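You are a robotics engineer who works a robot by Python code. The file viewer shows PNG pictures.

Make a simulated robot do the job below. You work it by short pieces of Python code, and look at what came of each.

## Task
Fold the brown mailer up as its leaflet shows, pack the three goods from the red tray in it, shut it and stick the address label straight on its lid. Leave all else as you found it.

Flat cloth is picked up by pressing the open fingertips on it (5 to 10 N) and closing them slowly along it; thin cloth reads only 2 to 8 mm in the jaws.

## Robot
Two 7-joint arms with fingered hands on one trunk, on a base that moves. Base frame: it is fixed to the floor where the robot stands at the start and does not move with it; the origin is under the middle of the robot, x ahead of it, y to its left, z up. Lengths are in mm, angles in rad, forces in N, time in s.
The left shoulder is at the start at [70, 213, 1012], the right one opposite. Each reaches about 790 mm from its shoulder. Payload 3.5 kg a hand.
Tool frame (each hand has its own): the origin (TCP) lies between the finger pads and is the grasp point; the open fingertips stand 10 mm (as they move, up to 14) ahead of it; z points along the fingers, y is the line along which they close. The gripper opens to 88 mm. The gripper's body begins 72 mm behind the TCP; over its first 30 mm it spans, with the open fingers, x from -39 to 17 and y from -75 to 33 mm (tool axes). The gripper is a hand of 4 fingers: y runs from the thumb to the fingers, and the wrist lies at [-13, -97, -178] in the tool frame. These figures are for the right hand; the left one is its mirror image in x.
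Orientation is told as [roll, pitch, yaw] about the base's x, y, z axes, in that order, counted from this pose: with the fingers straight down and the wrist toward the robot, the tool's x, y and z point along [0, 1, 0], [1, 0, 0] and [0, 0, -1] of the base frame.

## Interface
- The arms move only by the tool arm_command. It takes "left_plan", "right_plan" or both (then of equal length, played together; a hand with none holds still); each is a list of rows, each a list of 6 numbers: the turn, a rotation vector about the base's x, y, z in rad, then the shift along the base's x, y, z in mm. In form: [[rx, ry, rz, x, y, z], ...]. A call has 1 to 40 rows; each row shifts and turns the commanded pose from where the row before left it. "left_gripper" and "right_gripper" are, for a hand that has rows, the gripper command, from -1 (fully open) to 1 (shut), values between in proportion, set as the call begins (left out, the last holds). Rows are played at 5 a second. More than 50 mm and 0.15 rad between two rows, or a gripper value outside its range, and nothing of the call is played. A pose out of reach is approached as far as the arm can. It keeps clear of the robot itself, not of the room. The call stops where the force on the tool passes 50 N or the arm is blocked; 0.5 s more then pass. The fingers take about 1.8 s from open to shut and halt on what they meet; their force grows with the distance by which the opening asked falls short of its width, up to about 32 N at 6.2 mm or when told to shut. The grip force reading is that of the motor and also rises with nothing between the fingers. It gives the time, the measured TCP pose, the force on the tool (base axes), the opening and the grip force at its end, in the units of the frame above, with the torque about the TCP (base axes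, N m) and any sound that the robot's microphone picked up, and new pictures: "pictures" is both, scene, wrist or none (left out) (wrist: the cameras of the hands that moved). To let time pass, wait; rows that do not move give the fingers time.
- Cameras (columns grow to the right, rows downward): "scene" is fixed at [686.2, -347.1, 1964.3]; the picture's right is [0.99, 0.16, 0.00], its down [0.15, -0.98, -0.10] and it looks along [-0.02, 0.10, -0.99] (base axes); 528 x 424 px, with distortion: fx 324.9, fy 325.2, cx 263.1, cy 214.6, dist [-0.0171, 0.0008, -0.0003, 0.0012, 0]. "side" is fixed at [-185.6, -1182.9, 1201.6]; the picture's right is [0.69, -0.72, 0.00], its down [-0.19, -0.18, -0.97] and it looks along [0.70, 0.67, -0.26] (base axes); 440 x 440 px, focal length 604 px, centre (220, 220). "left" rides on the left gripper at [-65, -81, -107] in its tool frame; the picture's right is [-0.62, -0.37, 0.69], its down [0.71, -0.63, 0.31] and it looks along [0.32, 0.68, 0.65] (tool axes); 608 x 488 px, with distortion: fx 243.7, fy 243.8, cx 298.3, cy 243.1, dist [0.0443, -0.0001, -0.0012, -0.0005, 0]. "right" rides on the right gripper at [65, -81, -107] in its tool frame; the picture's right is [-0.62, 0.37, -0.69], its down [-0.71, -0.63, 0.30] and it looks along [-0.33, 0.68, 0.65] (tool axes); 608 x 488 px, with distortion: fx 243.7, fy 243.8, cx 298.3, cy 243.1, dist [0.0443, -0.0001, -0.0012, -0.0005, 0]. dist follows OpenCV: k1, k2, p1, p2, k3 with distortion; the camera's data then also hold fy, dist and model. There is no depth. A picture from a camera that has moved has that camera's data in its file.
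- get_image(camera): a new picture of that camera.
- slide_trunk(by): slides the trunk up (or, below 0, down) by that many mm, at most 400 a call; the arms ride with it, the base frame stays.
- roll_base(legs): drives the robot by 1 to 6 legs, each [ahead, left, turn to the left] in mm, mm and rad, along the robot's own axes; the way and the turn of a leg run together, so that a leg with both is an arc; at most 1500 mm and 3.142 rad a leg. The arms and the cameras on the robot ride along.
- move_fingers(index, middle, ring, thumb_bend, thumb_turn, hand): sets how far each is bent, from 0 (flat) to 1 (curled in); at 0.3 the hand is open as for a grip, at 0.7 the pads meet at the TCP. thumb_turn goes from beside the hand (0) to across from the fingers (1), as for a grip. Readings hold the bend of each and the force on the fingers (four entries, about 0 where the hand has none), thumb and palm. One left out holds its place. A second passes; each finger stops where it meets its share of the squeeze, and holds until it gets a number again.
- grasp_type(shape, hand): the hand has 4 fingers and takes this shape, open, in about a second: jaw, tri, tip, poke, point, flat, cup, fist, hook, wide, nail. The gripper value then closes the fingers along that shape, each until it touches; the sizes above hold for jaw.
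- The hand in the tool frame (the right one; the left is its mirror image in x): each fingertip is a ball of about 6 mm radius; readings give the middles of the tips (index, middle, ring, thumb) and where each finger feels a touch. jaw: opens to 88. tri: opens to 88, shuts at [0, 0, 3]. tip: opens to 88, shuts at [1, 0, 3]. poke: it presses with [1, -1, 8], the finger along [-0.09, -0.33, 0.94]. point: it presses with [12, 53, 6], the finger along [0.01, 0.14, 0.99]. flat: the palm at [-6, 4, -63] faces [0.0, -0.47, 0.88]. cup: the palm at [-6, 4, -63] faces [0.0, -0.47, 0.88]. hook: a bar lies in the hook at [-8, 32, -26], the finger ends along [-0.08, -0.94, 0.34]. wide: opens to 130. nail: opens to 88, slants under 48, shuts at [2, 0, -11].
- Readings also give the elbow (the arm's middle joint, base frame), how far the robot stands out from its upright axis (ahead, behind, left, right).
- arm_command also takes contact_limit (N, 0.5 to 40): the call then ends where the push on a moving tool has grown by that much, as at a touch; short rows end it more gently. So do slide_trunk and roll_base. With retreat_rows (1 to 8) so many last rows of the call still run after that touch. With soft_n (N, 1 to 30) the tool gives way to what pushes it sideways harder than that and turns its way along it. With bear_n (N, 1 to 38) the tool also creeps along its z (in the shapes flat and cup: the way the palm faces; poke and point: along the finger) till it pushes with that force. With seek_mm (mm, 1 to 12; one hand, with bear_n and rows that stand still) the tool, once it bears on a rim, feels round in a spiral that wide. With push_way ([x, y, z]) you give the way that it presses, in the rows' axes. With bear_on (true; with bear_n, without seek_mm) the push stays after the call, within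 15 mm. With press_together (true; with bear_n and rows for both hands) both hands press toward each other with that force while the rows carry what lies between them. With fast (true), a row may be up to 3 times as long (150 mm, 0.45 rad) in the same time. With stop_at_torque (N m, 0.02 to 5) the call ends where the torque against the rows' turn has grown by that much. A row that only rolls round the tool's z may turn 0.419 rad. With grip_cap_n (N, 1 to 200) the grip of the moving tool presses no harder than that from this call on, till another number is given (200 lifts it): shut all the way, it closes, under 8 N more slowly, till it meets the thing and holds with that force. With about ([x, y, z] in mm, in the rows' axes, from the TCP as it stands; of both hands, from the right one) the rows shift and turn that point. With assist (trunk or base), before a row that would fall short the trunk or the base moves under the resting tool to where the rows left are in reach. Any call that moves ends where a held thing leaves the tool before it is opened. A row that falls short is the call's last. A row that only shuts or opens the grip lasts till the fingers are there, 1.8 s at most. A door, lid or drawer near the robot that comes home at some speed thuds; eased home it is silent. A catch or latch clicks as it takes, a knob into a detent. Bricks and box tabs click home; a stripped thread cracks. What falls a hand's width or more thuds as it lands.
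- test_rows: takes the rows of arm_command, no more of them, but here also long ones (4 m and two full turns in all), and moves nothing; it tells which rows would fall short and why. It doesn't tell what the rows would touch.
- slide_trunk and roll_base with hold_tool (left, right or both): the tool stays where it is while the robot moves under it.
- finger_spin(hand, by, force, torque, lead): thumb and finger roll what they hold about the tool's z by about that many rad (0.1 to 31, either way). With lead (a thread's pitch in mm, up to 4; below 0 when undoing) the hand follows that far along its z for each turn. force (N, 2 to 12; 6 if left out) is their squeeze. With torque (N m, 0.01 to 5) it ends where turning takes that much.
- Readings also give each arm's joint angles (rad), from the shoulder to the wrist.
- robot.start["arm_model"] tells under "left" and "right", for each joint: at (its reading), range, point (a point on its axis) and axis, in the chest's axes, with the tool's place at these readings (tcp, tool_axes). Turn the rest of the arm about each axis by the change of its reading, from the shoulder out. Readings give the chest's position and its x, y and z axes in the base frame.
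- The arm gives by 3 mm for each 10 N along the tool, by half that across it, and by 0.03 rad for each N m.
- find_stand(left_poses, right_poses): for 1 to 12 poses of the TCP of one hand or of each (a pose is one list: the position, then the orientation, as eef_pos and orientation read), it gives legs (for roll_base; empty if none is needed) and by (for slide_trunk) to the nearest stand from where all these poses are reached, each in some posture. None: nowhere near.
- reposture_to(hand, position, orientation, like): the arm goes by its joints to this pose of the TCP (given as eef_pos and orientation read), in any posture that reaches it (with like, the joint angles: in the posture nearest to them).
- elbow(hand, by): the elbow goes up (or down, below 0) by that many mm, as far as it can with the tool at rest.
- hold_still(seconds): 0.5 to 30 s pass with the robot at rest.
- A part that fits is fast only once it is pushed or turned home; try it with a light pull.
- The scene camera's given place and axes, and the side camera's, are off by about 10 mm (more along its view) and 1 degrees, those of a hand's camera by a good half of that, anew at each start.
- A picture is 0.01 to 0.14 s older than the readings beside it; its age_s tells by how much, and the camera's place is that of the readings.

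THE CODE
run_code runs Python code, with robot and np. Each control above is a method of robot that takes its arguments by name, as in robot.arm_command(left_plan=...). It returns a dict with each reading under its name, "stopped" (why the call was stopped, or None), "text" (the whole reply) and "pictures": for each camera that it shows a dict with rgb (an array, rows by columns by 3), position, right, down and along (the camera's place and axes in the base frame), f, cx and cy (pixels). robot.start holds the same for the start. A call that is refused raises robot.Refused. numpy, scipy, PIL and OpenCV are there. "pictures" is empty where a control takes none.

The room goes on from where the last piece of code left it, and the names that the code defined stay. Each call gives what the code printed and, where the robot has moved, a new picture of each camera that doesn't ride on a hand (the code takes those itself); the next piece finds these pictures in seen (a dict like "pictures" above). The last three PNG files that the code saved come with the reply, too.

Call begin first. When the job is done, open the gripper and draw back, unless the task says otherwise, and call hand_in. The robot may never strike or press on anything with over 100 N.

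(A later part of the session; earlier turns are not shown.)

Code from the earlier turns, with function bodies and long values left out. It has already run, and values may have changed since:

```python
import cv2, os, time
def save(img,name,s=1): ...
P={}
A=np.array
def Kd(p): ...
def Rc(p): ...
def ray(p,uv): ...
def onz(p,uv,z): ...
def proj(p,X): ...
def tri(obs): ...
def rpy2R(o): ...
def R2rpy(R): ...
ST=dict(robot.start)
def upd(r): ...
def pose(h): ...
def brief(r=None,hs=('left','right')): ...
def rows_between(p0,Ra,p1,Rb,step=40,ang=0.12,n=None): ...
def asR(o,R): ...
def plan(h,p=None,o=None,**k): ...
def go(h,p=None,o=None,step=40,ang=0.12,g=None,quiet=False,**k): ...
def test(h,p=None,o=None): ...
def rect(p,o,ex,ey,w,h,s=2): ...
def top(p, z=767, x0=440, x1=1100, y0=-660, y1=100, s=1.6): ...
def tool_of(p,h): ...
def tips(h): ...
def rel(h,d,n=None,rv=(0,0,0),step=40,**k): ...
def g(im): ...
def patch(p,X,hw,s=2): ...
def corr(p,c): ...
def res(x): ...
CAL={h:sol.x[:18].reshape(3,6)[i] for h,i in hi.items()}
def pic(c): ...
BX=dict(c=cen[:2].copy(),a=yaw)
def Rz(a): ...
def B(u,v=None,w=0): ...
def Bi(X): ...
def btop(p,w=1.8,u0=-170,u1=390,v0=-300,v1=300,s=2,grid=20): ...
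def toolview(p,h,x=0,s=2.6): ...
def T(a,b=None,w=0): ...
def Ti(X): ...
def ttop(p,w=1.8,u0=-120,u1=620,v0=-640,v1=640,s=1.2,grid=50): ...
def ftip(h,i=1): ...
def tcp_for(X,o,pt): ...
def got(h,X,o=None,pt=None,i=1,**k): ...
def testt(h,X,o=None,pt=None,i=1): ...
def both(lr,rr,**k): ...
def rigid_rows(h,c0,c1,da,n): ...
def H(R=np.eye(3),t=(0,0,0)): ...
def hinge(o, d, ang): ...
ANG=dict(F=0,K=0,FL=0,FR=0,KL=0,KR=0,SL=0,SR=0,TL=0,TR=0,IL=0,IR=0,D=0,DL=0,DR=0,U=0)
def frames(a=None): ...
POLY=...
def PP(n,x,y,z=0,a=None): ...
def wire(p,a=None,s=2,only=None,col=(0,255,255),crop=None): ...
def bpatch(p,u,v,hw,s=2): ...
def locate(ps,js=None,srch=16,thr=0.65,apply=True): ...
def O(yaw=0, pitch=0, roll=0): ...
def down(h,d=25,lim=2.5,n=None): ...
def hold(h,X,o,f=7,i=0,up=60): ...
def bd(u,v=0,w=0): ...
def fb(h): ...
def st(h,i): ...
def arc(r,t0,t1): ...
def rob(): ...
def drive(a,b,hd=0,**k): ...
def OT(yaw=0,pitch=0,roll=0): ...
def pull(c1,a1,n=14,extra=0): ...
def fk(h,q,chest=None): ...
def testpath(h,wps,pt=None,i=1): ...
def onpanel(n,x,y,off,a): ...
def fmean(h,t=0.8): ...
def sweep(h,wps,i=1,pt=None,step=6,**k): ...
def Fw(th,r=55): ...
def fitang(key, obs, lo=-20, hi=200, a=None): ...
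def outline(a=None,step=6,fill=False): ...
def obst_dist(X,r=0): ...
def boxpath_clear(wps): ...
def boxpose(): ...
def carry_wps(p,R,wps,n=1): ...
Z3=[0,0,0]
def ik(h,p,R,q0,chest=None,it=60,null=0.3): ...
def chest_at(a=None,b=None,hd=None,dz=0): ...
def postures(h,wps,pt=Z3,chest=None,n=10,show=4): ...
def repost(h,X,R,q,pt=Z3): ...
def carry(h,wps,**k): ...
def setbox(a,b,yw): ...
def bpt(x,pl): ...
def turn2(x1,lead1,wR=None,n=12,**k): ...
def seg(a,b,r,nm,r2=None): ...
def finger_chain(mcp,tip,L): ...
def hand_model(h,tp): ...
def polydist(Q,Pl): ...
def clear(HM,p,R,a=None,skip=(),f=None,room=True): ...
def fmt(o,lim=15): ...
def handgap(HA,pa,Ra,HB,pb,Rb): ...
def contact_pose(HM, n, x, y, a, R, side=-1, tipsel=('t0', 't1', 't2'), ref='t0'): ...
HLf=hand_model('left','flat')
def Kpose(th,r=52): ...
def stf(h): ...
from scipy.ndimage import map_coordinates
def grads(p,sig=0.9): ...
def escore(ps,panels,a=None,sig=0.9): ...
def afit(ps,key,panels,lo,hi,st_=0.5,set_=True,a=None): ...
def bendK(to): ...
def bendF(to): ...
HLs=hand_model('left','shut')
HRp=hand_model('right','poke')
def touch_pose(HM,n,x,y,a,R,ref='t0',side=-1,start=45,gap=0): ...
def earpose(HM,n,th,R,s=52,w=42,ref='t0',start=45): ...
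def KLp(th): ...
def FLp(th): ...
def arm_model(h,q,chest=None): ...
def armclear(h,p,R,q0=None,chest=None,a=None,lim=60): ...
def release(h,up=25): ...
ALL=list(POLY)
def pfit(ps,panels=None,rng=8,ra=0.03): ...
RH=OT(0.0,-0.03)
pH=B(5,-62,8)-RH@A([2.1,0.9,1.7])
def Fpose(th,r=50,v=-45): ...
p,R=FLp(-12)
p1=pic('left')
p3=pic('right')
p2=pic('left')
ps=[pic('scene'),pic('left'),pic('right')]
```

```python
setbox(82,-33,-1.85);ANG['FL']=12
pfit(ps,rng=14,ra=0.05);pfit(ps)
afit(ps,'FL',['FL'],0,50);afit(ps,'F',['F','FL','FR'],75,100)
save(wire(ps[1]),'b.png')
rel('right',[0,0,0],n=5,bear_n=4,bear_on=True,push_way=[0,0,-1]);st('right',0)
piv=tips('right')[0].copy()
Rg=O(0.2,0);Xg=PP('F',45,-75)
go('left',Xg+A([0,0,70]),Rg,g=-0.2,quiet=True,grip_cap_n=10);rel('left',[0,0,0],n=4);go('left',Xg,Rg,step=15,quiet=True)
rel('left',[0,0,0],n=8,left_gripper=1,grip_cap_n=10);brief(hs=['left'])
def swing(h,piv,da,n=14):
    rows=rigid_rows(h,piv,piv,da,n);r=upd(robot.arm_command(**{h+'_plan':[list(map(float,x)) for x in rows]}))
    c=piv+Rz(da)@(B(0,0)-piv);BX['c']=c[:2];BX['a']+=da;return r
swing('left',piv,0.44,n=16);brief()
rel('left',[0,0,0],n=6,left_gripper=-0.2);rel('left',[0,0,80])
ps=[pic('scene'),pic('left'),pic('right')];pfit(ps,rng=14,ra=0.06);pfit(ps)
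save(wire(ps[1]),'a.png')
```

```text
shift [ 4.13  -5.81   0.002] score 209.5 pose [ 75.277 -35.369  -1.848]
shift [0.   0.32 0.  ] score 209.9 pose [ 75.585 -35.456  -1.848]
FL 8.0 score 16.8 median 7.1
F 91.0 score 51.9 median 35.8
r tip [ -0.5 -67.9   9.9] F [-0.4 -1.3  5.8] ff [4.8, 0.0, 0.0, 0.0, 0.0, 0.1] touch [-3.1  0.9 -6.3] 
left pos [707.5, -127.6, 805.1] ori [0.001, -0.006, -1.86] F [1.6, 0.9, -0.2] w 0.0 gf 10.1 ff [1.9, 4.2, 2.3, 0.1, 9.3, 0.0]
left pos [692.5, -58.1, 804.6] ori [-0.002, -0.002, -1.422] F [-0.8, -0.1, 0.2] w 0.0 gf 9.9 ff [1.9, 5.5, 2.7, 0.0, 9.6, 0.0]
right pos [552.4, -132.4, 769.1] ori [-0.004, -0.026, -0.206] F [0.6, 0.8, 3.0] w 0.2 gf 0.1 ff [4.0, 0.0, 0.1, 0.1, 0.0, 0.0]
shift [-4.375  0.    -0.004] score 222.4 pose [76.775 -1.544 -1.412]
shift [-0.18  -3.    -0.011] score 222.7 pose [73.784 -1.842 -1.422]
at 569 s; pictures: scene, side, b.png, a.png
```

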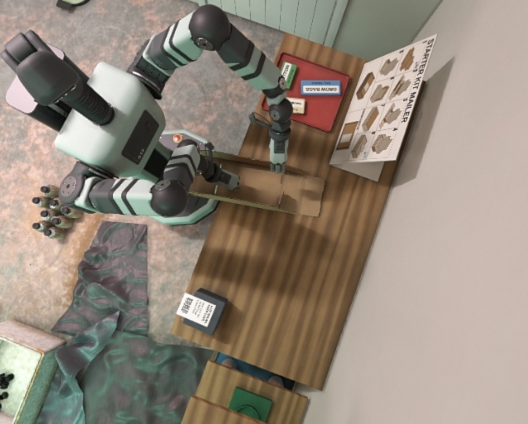

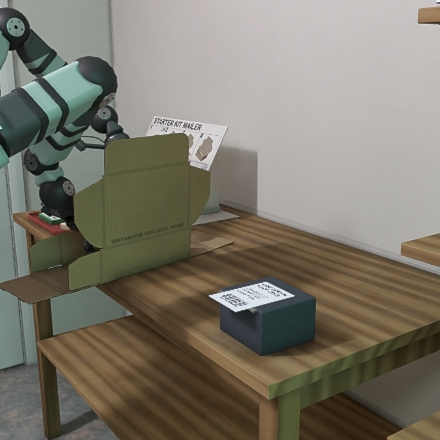

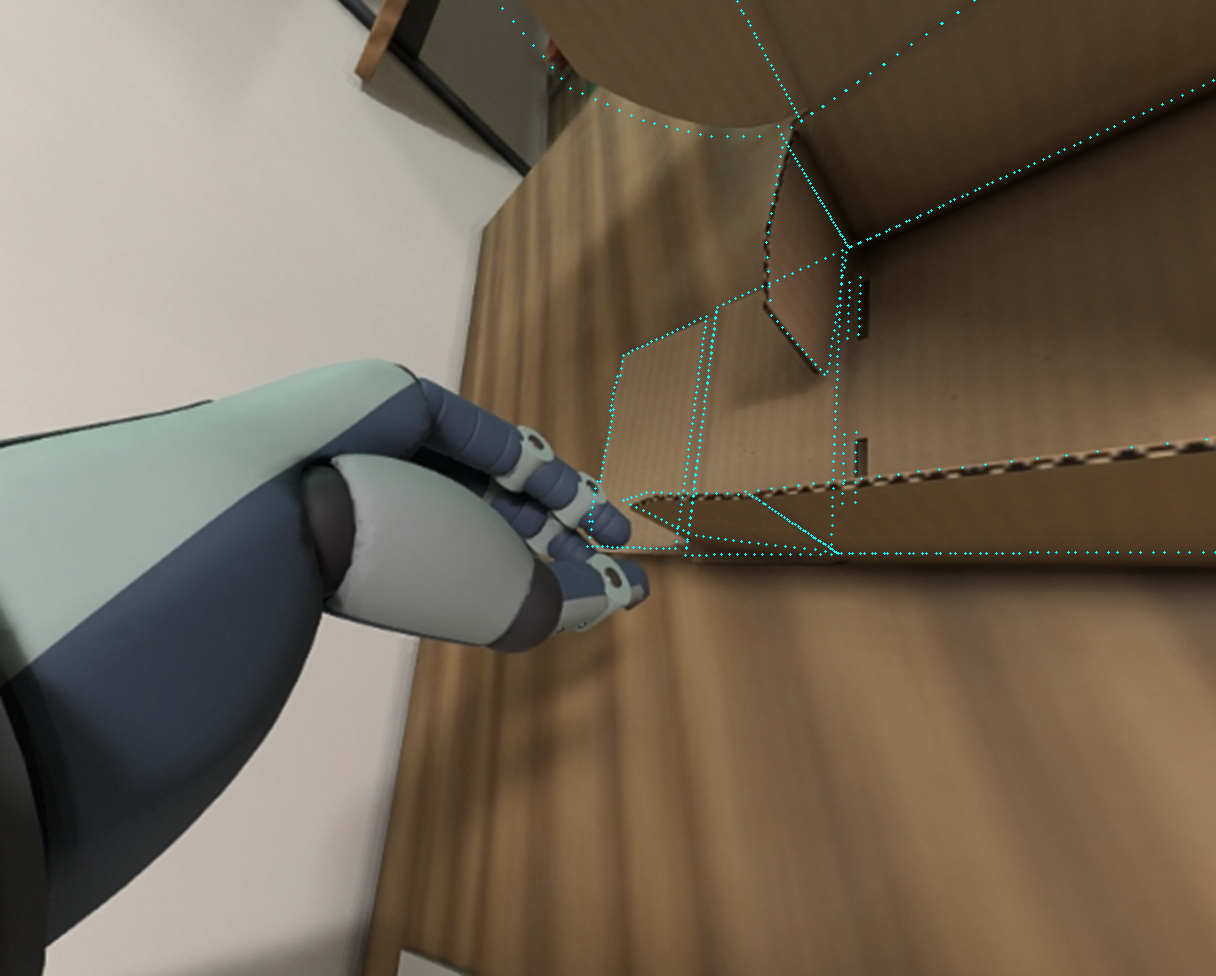

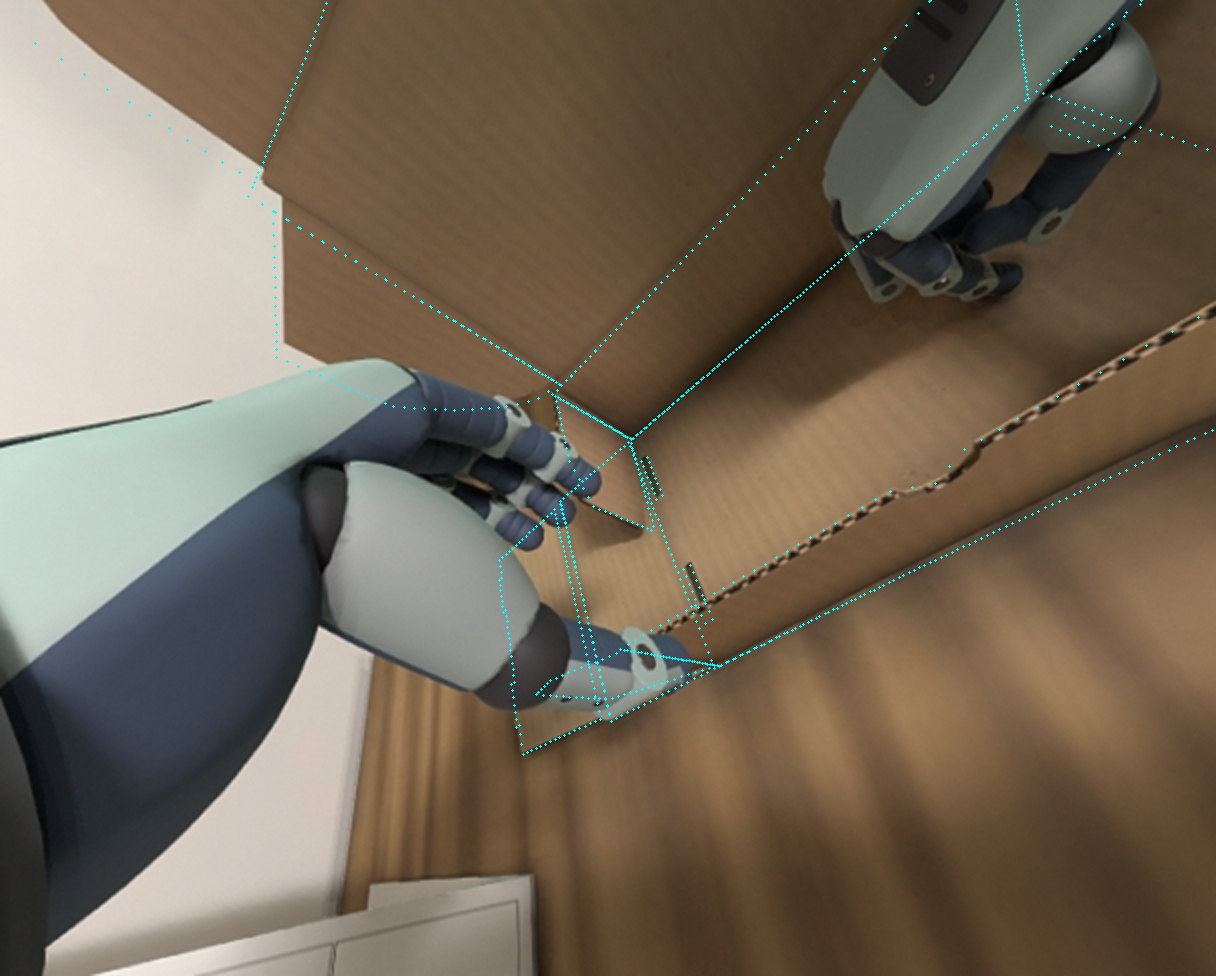

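```python
SLOTS=[[(su*25,sv*114.2),(su*57,sv*114.2),(su*57,sv*119),(su*25,sv*119)] for su in(1,-1) for sv in(1,-1)]
def samp(Pl,skip0,d=3):
    Pl=A(Pl,float);Q=[];D_=[]
    for i in range(len(Pl)):
        a,b=Pl[i],Pl[(i+1)%len(Pl)]
        if skip0 and a[0]==0 and b[0]==0: continue
        m=max(1,int(np.linalg.norm(b-a)/d))
        for s in (np.arange(m)+.5)/m: Q.append(a+(b-a)*s);D_.append((b-a)/np.linalg.norm(b-a))
    return A(Q),A(D_)
EDG={n:samp(Pl,n!='base',4) for n,Pl in POLY.items()}
sl=[samp(s,False,1.2) for s in SLOTS];EDG['base']=(np.concatenate([EDG['base'][0]]+[s[0] for s in sl]),np.concatenate([EDG['base'][1]]+[s[1] for s in sl]))
def pic(c):
    p=robot.get_image(camera=c)['pictures'][c];p['hand']=c
    q=corr(p,CAL[c]);q['raw']=p;P[c]=q
    sp=[]
    for h in('left','right'):
        pos,R=pose(h);HM=hand_model(h,ST[h+'_fingertips']);m=(HM[2]!='cam')&(HM[2]!='wrist') if h==c else np.ones(len(HM[1]),bool)
        sp.append(np.c_[pos+HM[0][m]@R.T,HM[1][m]+1])
        if h!=c: M_=arm_model(h,ST[h+'_joint angles']);sp.append(np.c_[M_[0],M_[1]])
    q['sph']=np.concatenate(sp);return q
def visible(p,X,f):
    o=p['position'];V=X-o;Ln=np.linalg.norm(V,axis=1);U=V/Ln[:,None];c=V@Rc(p)
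    ok=(c[:,2]>10)&(np.hypot(c[:,0],c[:,1])<2*c[:,2])
    if ok.sum()>1:
        u=np.full((len(X),2),-1.);u[ok]=proj(p,X[ok]);hh,ww=p['rgb'].shape[:2];ok&=(u[:,0]>2)&(u[:,0]<ww-3)&(u[:,1]>2)&(u[:,1]<hh-3)
    if 'sph' in p:
        C=p['sph'][:,:3]-o;t=U@C.T;d2=(C*C).sum(1)[None]-t*t
        ok&=~((d2<p['sph'][:,3][None]**2)&(t>0)&(t<Ln[:,None])).any(1)
    for n,Pl in POLY.items():
        ol=(o-f[n][:3,3])@f[n][:3,:3];ul=U@f[n][:3,:3]
        with np.errstate(divide='ignore',invalid='ignore'): t=-ol[2]/ul[:,2]
        m=ok&(t>0)&(t<Ln-6)
        if m.any():
            Q=ol+ul[m]*t[m,None];Q[:,2]=0;idx=np.where(m)[0];ok[idx[polydist(Q,Pl)<1e-6]]=False
    return ok
def edge_pts(f,panels):
    X=[];Y=[]
    for n in panels:
        Q,D_=EDG[n];X.append(Q@f[n][:3,:2].T+f[n][:3,3]);Y.append((Q+D_*0.5)@f[n][:3,:2].T+f[n][:3,3])
    return np.concatenate(X),np.concatenate(Y)
def vscore(ps,panels,vis,sig,a=None):
    f=frames(a);X,Y=edge_pts(f,panels);tot=0
    for p,ok in zip(ps,vis):
        if ok.sum()<3: continue
        u=proj(p,X[ok]);t=proj(p,Y[ok])-u;t/=np.linalg.norm(t,axis=1)[:,None]+1e-9
        gx,gy=grads(p,sig);s=0;uu=u[:,::-1].T
        for ch in range(3): s=s+(map_coordinates(gx[...,ch],uu,order=1)*t[:,1]-map_coordinates(gy[...,ch],uu,order=1)*t[:,0])**2
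        tot+=np.minimum(np.sqrt(s),0.2/sig).sum()
    return tot
def fit(ps,keys=(),rng=8,ra=0.03,rang=6,panels=None,pose_=True):
    panels=panels or [n for n in ALL if n[0]!='T']
    c0=B(0,0);a0=BX['a'];Rb=Rz(a0);A0=[ANG[k] for k in keys]
    def put(x):
        BX['c']=(c0+Rb@A([x[0],x[1],0]))[:2];BX['a']=a0+x[2]
        for k,v,d in zip(keys,A0,x[3:]): ANG[k]=float(v+d)
    n=3+len(keys);x=np.zeros(n);sc_=A([rng,rng,ra]+[rang]*len(keys),float)
    for sig,r in[(3.0,1),(2.2,0.7),(1.5,0.45),(1.1,0.25),(1.1,0.12)]:
        put(x);f=frames();X,_=edge_pts(f,panels);vis=[visible(p,X,f) for p in ps]
        for k in ([1,0,2] if pose_ else [])+list(range(3,n)):
            c=[x+np.eye(n)[k]*d*sc_[k]*r for d in(0,-.25,.25,-.5,.5,-.75,.75,-1,1)];s=[]
            for y in c: put(y);s.append(vscore(ps,panels,vis,sig))
            x=c[int(np.argmax(s))]
    put(x);print('shift',x[:3].round(3),'pose',boxpose().round(3),{k:round(ANG[k],1) for k in keys},'score',round(max(s),1))
_wire=wire
def wire(p,a=None,s=2,only=None,col=(0,255,255),crop=None):
    im=cv2.resize(np.ascontiguousarray(p['rgb']),None,fx=s,fy=s,interpolation=cv2.INTER_CUBIC);f=frames(a)
    X,_=edge_pts(f,only or ALL);ok=visible(p,X,f)
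    if ok.sum()>1:
        for q in (proj(p,X[ok])+0.5)*s-0.5: cv2.circle(im,(int(round(q[0])),int(round(q[1]))),1,col,-1)
    if crop: im=im[int(crop[1]*s):int(crop[3]*s),int(crop[0]*s):int(crop[2]*s)]
    return im
ps=[pic('scene'),pic('left'),pic('right')];t0=time.time();fit(ps,['F','K','FL','KL','FR','KR','D']);print(time.time()-t0)
save(wire(ps[1]),'a.png');save(wire(ps[2]),'b.png');save(wire(ps[0],s=6,crop=(170,120,350,260)),'c.png')
```

```text
shift [ 0.    -0.6    0.013] pose [73.191 -1.93  -1.41 ] {'F': 91.0, 'K': 82.8, 'FL': 8.8, 'KL': 81.8, 'FR': 8.6, 'KR': -5.5, 'D': 0.2} score 247.1
5.691875219345093
at 569 s; pictures: a.png, b.png, c.png
```

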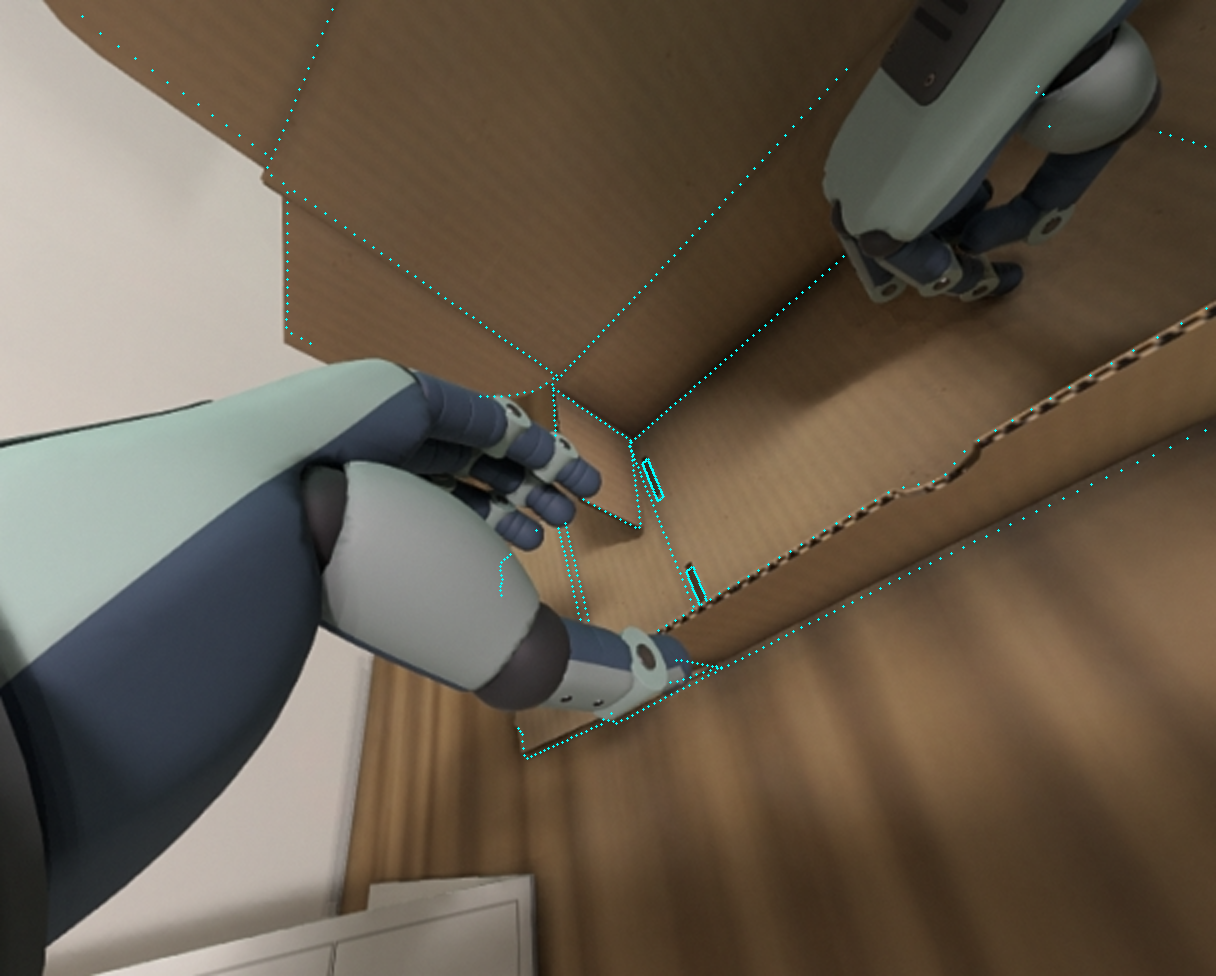

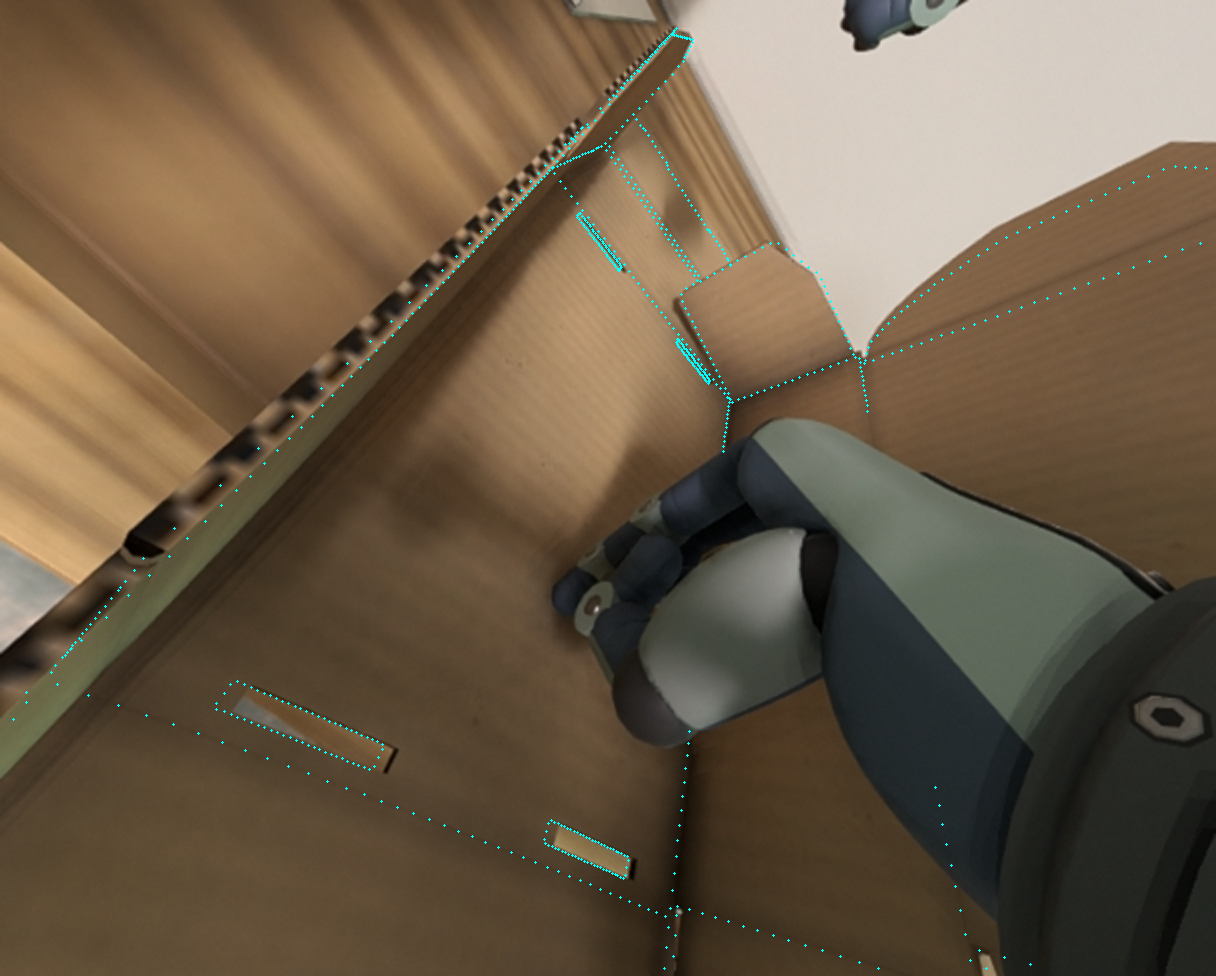

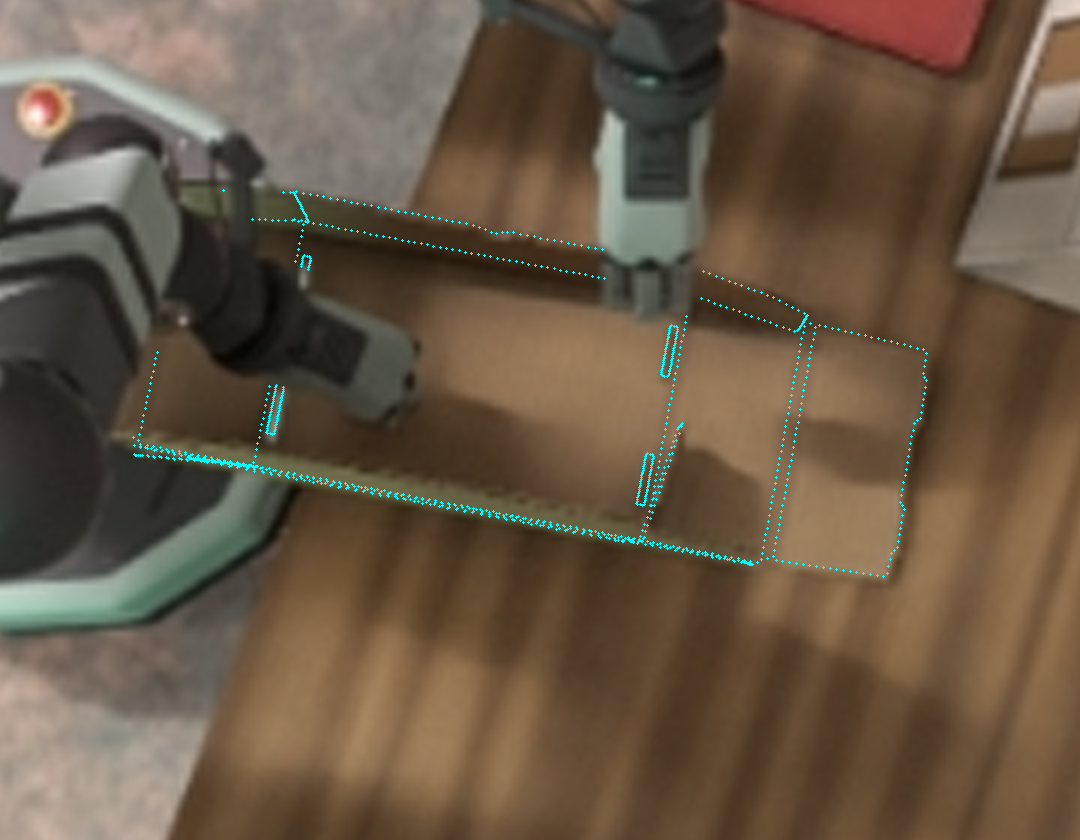

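```python
ANG.update(KR=4,FR=5,D=0);fit(ps[1:],['F','K','FL','KL'],rng=3,ra=0.01)
RE2=O(0.35,-0.05)
def FLp(th): return earpose(HLs,'FL',th,RE2,s=58,w=32)
for yw,pi_,u,v in[(1.55,0,-10,35),(1.45,-0.1,-15,35),(1.6,-0.1,-25,20)]:
    RH=O(yw,pi_);pH=B(u,v,8)-RH@A([2.1,0.9,1.7])
    print(fmt(clear(HRp,pH,RH,dict(FL=122),skip=('t0',)),30),'|',armclear('right',pH,RH),[handgap(HRp,pH,RH,HLs,*FLp(t)) for t in(0,80,122)])
print([fmt(clear(HLs,*FLp(t),{'FL':t}),15) for t in(-12,60,90,122)])
```

```text
shift [ 0.675  0.21  -0.009] pose [73.506 -2.563 -1.418] {'F': 90.1, 'K': 87.0, 'FL': 7.9, 'KL': 83.0} score 134.5
base:7(f0) table:9(f0) FL:17(f0) F:29(cam) | err 0 margin 0.31 U:-24(fore) D:29(fore) DR:36(fore) [(130, np.str_('cam'), np.str_('cam')), (60, np.str_('palm'), np.str_('cam')), (41, np.str_('cam'), np.str_('cam'))]
base:8(f0) table:10(f0) FL:22(f0) F:22(cam) | err 0 margin 0.22 U:-10(fore) D:33(fore) DR:39(fore) [(126, np.str_('cam'), np.str_('cam')), (58, np.str_('palm'), np.str_('cam')), (39, np.str_('palm'), np.str_('cam'))]
base:8(f0) table:10(f0) F:21(cam) | err 0 margin 0.29 U:-14(fore) D:26(fore) DR:33(fore) [(136, np.str_('palm'), np.str_('cam')), (59, np.str_('palm'), np.str_('cam')), (41, np.str_('palm'), np.str_('cam'))]
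['FL:0(f1)', 'FL:0(f0)', 'FL:0(th) KL:11(f0) F:11(th)', 'FL:-0(th) KL:1(f0)']
at 569 s; pictures: none, as the robot has not moved
```

```python
def FLp(th): return earpose(HLs,'FL',th,RE2,s=np.interp(th,[60,100],[58,50]),w=32)
RH=O(1.45,-0.1);pH=B(-18,30,8)-RH@A([2.1,0.9,1.7])
for a_,b_,hd in[(-420,110,-0.15),(-430,150,-0.1),(-450,100,-0.2),(-400,160,-0.2)]:
    C=chest_at(a_,b_,hd,0);print(a_,b_,hd,armclear('right',pH,RH,chest=C),'|',[armclear('left',*FLp(t),chest=C) for t in(-12,60,122)])
```

```text
-420 110 -0.15 err 0 margin 0.55 U:14(fore) D:41(fore) DR:45(fore) | ['err 0 margin 0.61 ', 'err 0 margin 0.46 ', 'err 0 margin 0.46 ']
-430 150 -0.1 err 0 margin 0.66 U:19(fore) D:41(fore) DR:45(fore) | ['err 0 margin 0.47 ', 'err 0 margin 0.30 ', 'err 0 margin 0.31 ']
-450 100 -0.2 err 0 margin 0.46 U:25(fore) D:40(fore) DR:43(fore) | ['err 0 margin 0.67 ', 'err 0 margin 0.51 ', 'err 0 margin 0.50 ']
-400 160 -0.2 err 0 margin 0.62 U:16(fore) D:39(fore) DR:43(fore) | ['err 0 margin 0.60 ', 'err 0 margin 0.45 ', 'err 0 margin 0.44 ']
at 569 s; pictures: none, as the robot has not moved
```

```python
release('right');got('right',B(-20,-70,200),OT(0.1,-0.05),i=0,quiet=True);rel('left',[0,0,60])
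drive(-455,115,-0.15)
testpath('right',[(pH+A([0,0,130]),RH),(pH,RH)],pt=Z3)
go('right',pH+A([0,0,130]),RH,quiet=True)
rel('left',[0,0,0],n=8,left_gripper=0.92,grip_cap_n=5)
p,R=FLp(-8);go('left',p+A([0,0,100]),R,quiet=True)
print(armclear('right',pH,RH))
hold('right',B(-18,30,2),RH,f=20,up=100)
FLAT=['base','SL','IL','SR','IR']
ps=[pic('left'),pic('right')];fit(ps,['F','K','FL','KL'])
save(wire(ps[0]),'a.png');save(wire(ps[1]),'b.png')
```

```text
robot (array([-457.4,  112.5]), np.float64(-0.149)) None
right every row is in reach
err 0 margin 0.55 U:22(fore) D:40(fore) DR:43(fore)
right holds [-22.703  30.335   9.738] [-1.7, -3.0, 22.0] None
shift [1.14  0.24  0.006] pose [73.917 -3.653 -1.413] {'F': 89.4, 'K': 86.3, 'FL': 6.3, 'KL': 79.9} score 80.5
at 589 s; pictures: scene, side, a.png, b.png
```

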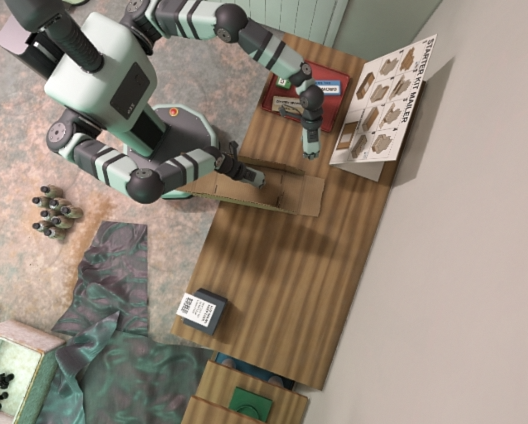

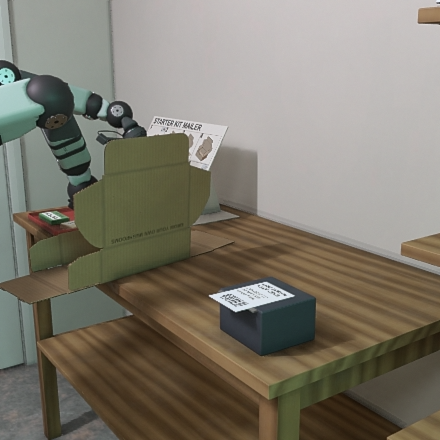

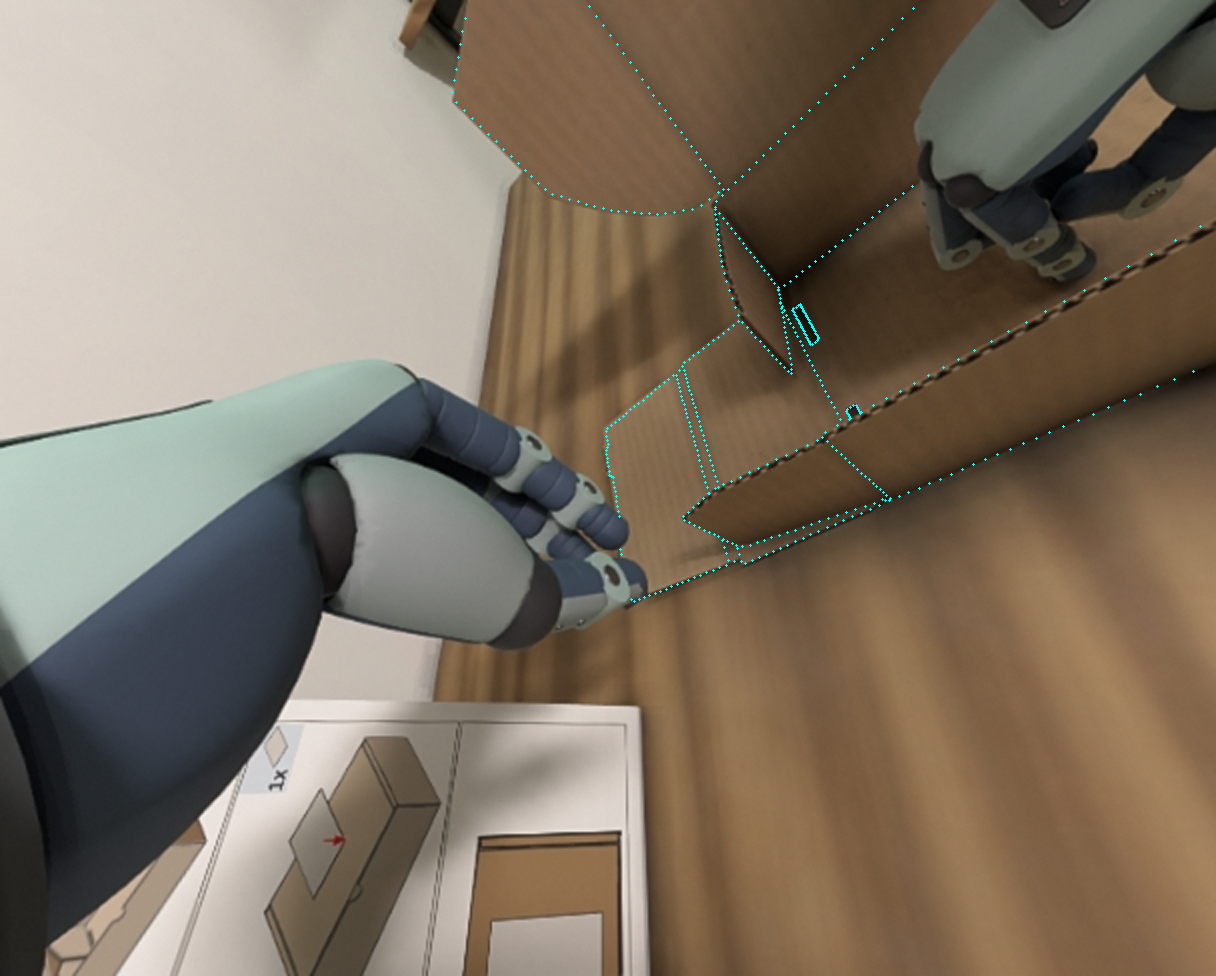

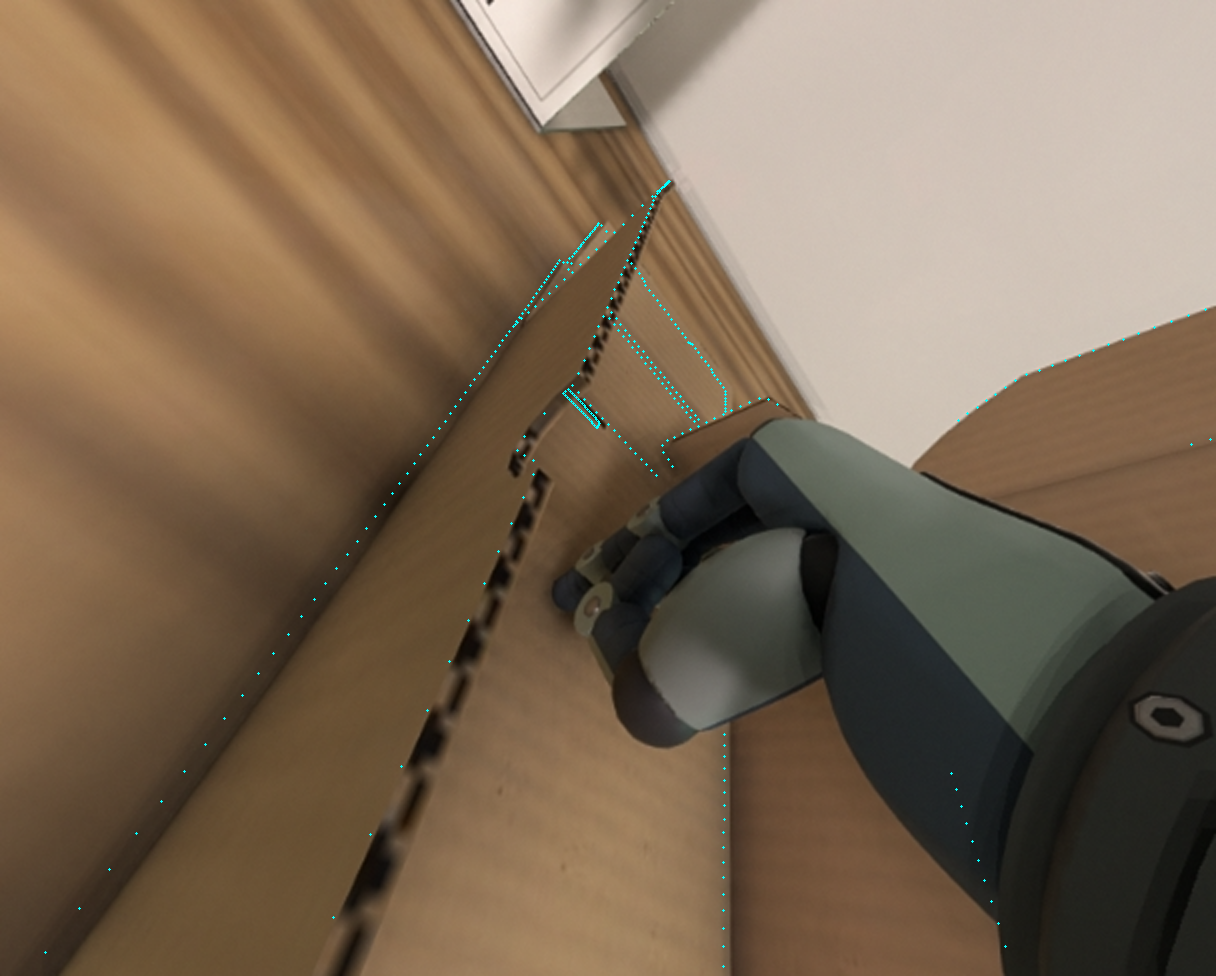

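```python
HLj=hand_model('left','jaw');HRj=hand_model('right','jaw')
RE2=O(0.3,-0.2)
def FLp(th): return earpose(HLj,'FL',th,RE2,s=np.interp(th,[60,100],[58,52]),w=22,start=25)
print([(t,fmt(clear(HLj,*FLp(t),{'FL':t}),15),handgap(HRp,*pose('right'),HLj,*FLp(t))[0]) for t in(-8,20,60,90,122)])
rel('left',[0,0,0],n=8,left_gripper=-1)
p,R=FLp(-8);sweep('left',[(p+A([0,0,90]),R),(p,R)],pt=Z3,step=15);stf('left')
sweep('left',[FLp(t) for t in[0,8,16,24,32,40]],pt=Z3,step=5);fmean('left');stf('left');st('right',0)
ps=[pic('left'),pic('right')];ANG['FL']=36;fit(ps,['F','FL'],rng=4,ra=0.02,rang=10)
save(wire(ps[0]),'a.png');save(wire(ps[1]),'b.png')
```

```text
[(-8, 'table:-2(t3) FL:0(f1)', 133), (20, 'table:-2(t3) FL:0(t0) SL:14(t1)', 121), (60, 'table:-2(t3) FL:0(f0) F:13(palm) SL:15(t1)', 86), (90, 'table:-2(t3) FL:0(f0) F:4(palm) SL:15(t1)', 68), (122, 'FL:-6(f0) table:-2(t3) F:3(palm) SL:15(t1)', 45)]
l F [-0.2  0.8  1.5] ff [0.0, 0.0, 0.0, 0.1, 2.2, 0.1]
l F [-2.9  1.3  4.9] ff [0.9, 0.0, 0.0, 0.0, 5.3, 0.0]
r tip [-25.8  23.6   9.3] F [-0.8 -7.6 20.8] ff [21.4, 0.1, 0.0, 0.0, 0.1, 0.1] touch [-1.5  3.1 -6.7] 
shift [ 0.25 -1.17  0.01] pose [72.801 -4.084 -1.402] {'F': 89.1, 'FL': 41.3} score 55.4
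at 602 s; pictures: scene, side, a.png, b.png
```

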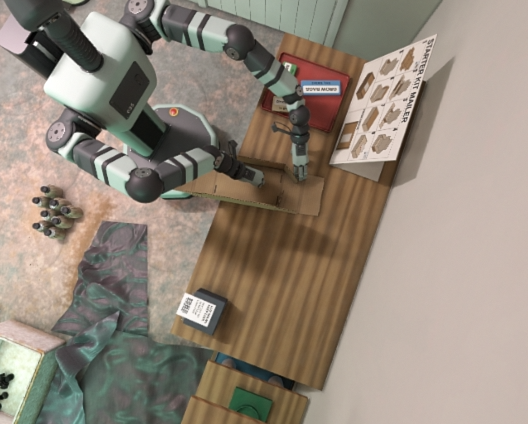

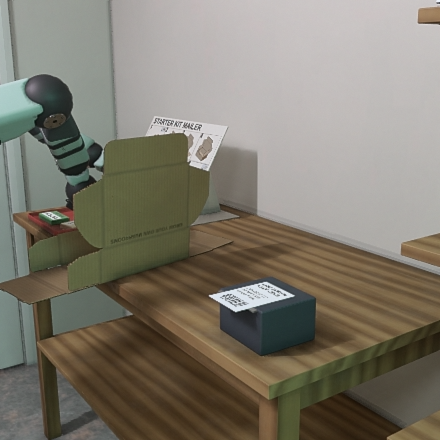

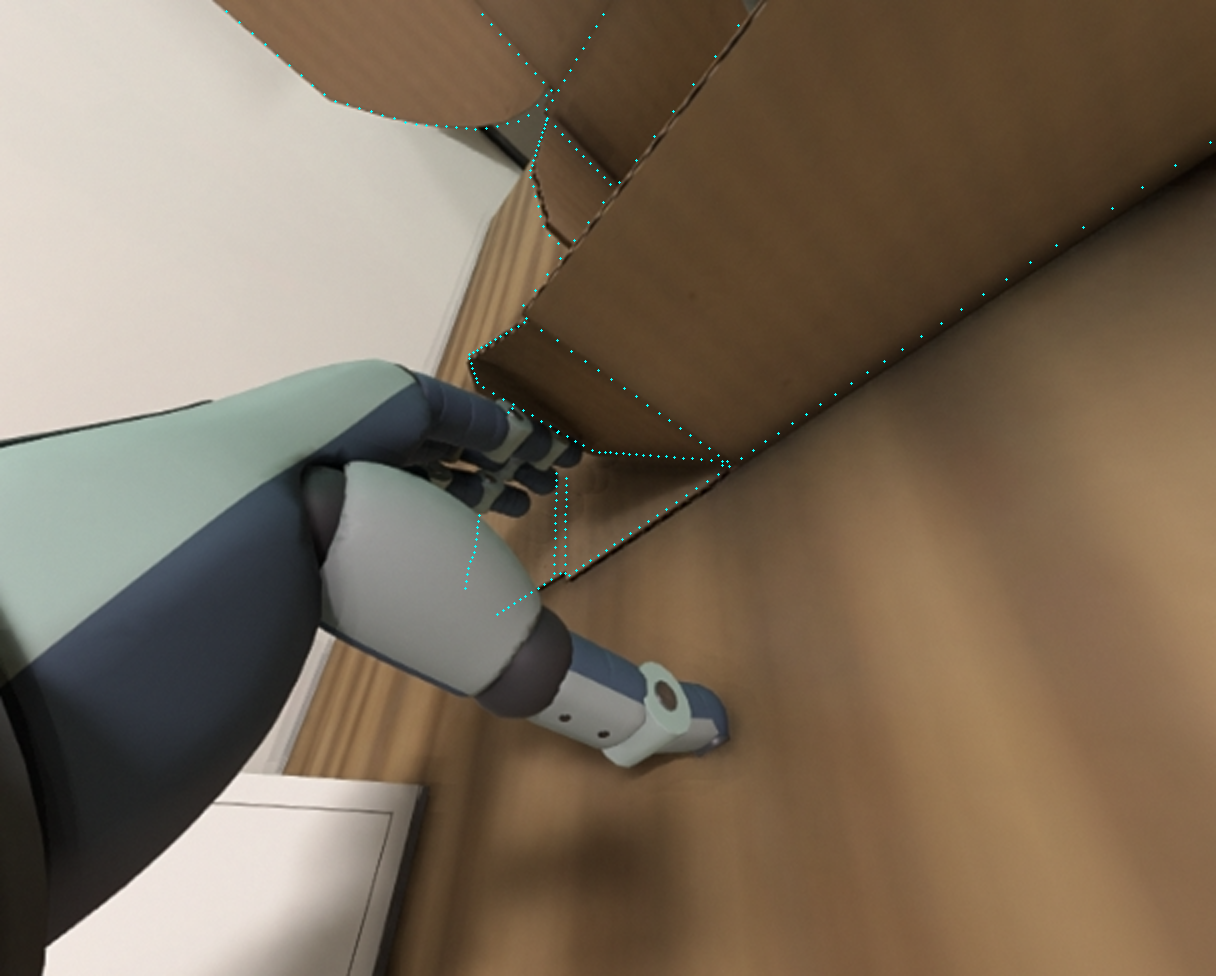

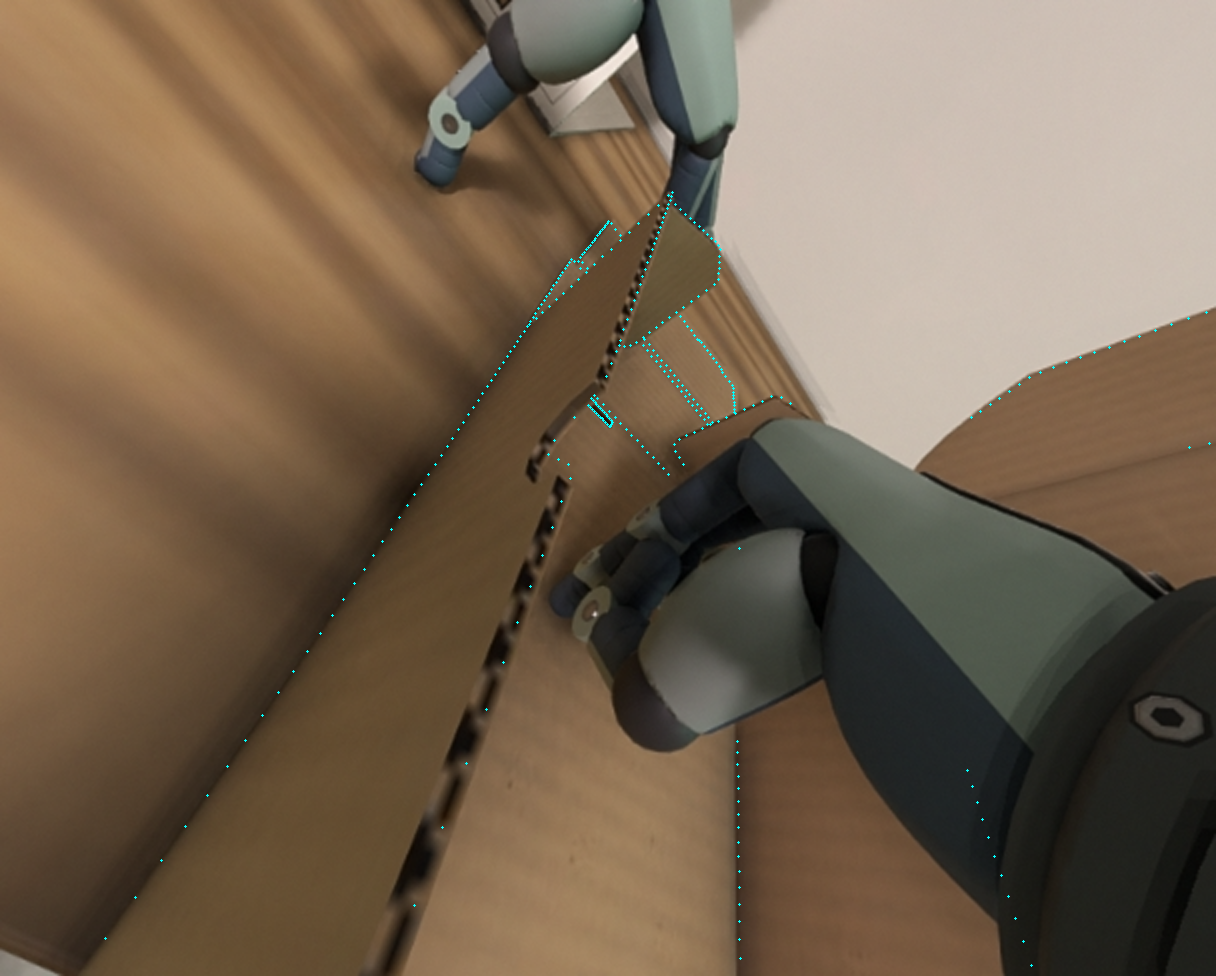

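```python
RE2=O(0.2,-0.12)
def FLp(th): return earpose(HLj,'FL',th,RE2,s=np.interp(th,[60,100],[58,54]),w=36,start=40)
print([(t,fmt(clear(HLj,*FLp(t),{'FL':t}),15),handgap(HRp,*pose('right'),HLj,*FLp(t))[0]) for t in(40,60,90,123)])
sweep('left',[FLp(t) for t in[38,48,58,68,78,88,98,108,116,123]],pt=Z3,step=5);fmean('left');stf('left');st('right',0)
ps=[pic('left'),pic('right')];ANG['FL']=120;fit(ps,['F','FL'],rng=4,ra=0.02,rang=10);w1=wire(ps[1],s=1.4)
sweep('left',[FLp(t) for t in(108,92,76,62)],pt=Z3,step=8)
rel('left',[0,0,70])
ps=[pic('left'),pic('right')];ANG['FL']=84;fit(ps,['F','FL','K','KL'],rng=4,ra=0.02,rang=8)
save(wire(ps[0]),'a.png');save(np.concatenate([w1,wire(ps[1],s=1.4)],1),'b.png')
```

```text
[(40, 'FL:-0(t0)', 109), (60, 'FL:-0(f0)', 92), (90, 'FL:0(f0)', 67), (123, 'FL:0(f0)', 42)]
l F [0.4 1.7 1.4] ff [1.7, 0.0, 0.0, 0.0, 0.1, 0.0]
r tip [-22.3  36.4  10.2] F [ 0.1  5.6 17.8] ff [18.6, 0.0, 0.0, 0.0, 0.0, 0.0] touch [-2.3  4.2 -6.2] 
shift [4.4   4.16  0.009] pose [77.639 -7.725 -1.393] {'F': 89.1, 'FL': 137.3} score 49.1
shift [-1.58  -2.88  -0.009] pose [74.525 -6.678 -1.403] {'F': 85.5, 'FL': 86.1, 'K': 87.2, 'KL': 78.2} score 75.3
at 614 s; pictures: scene, side, a.png, b.png
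```

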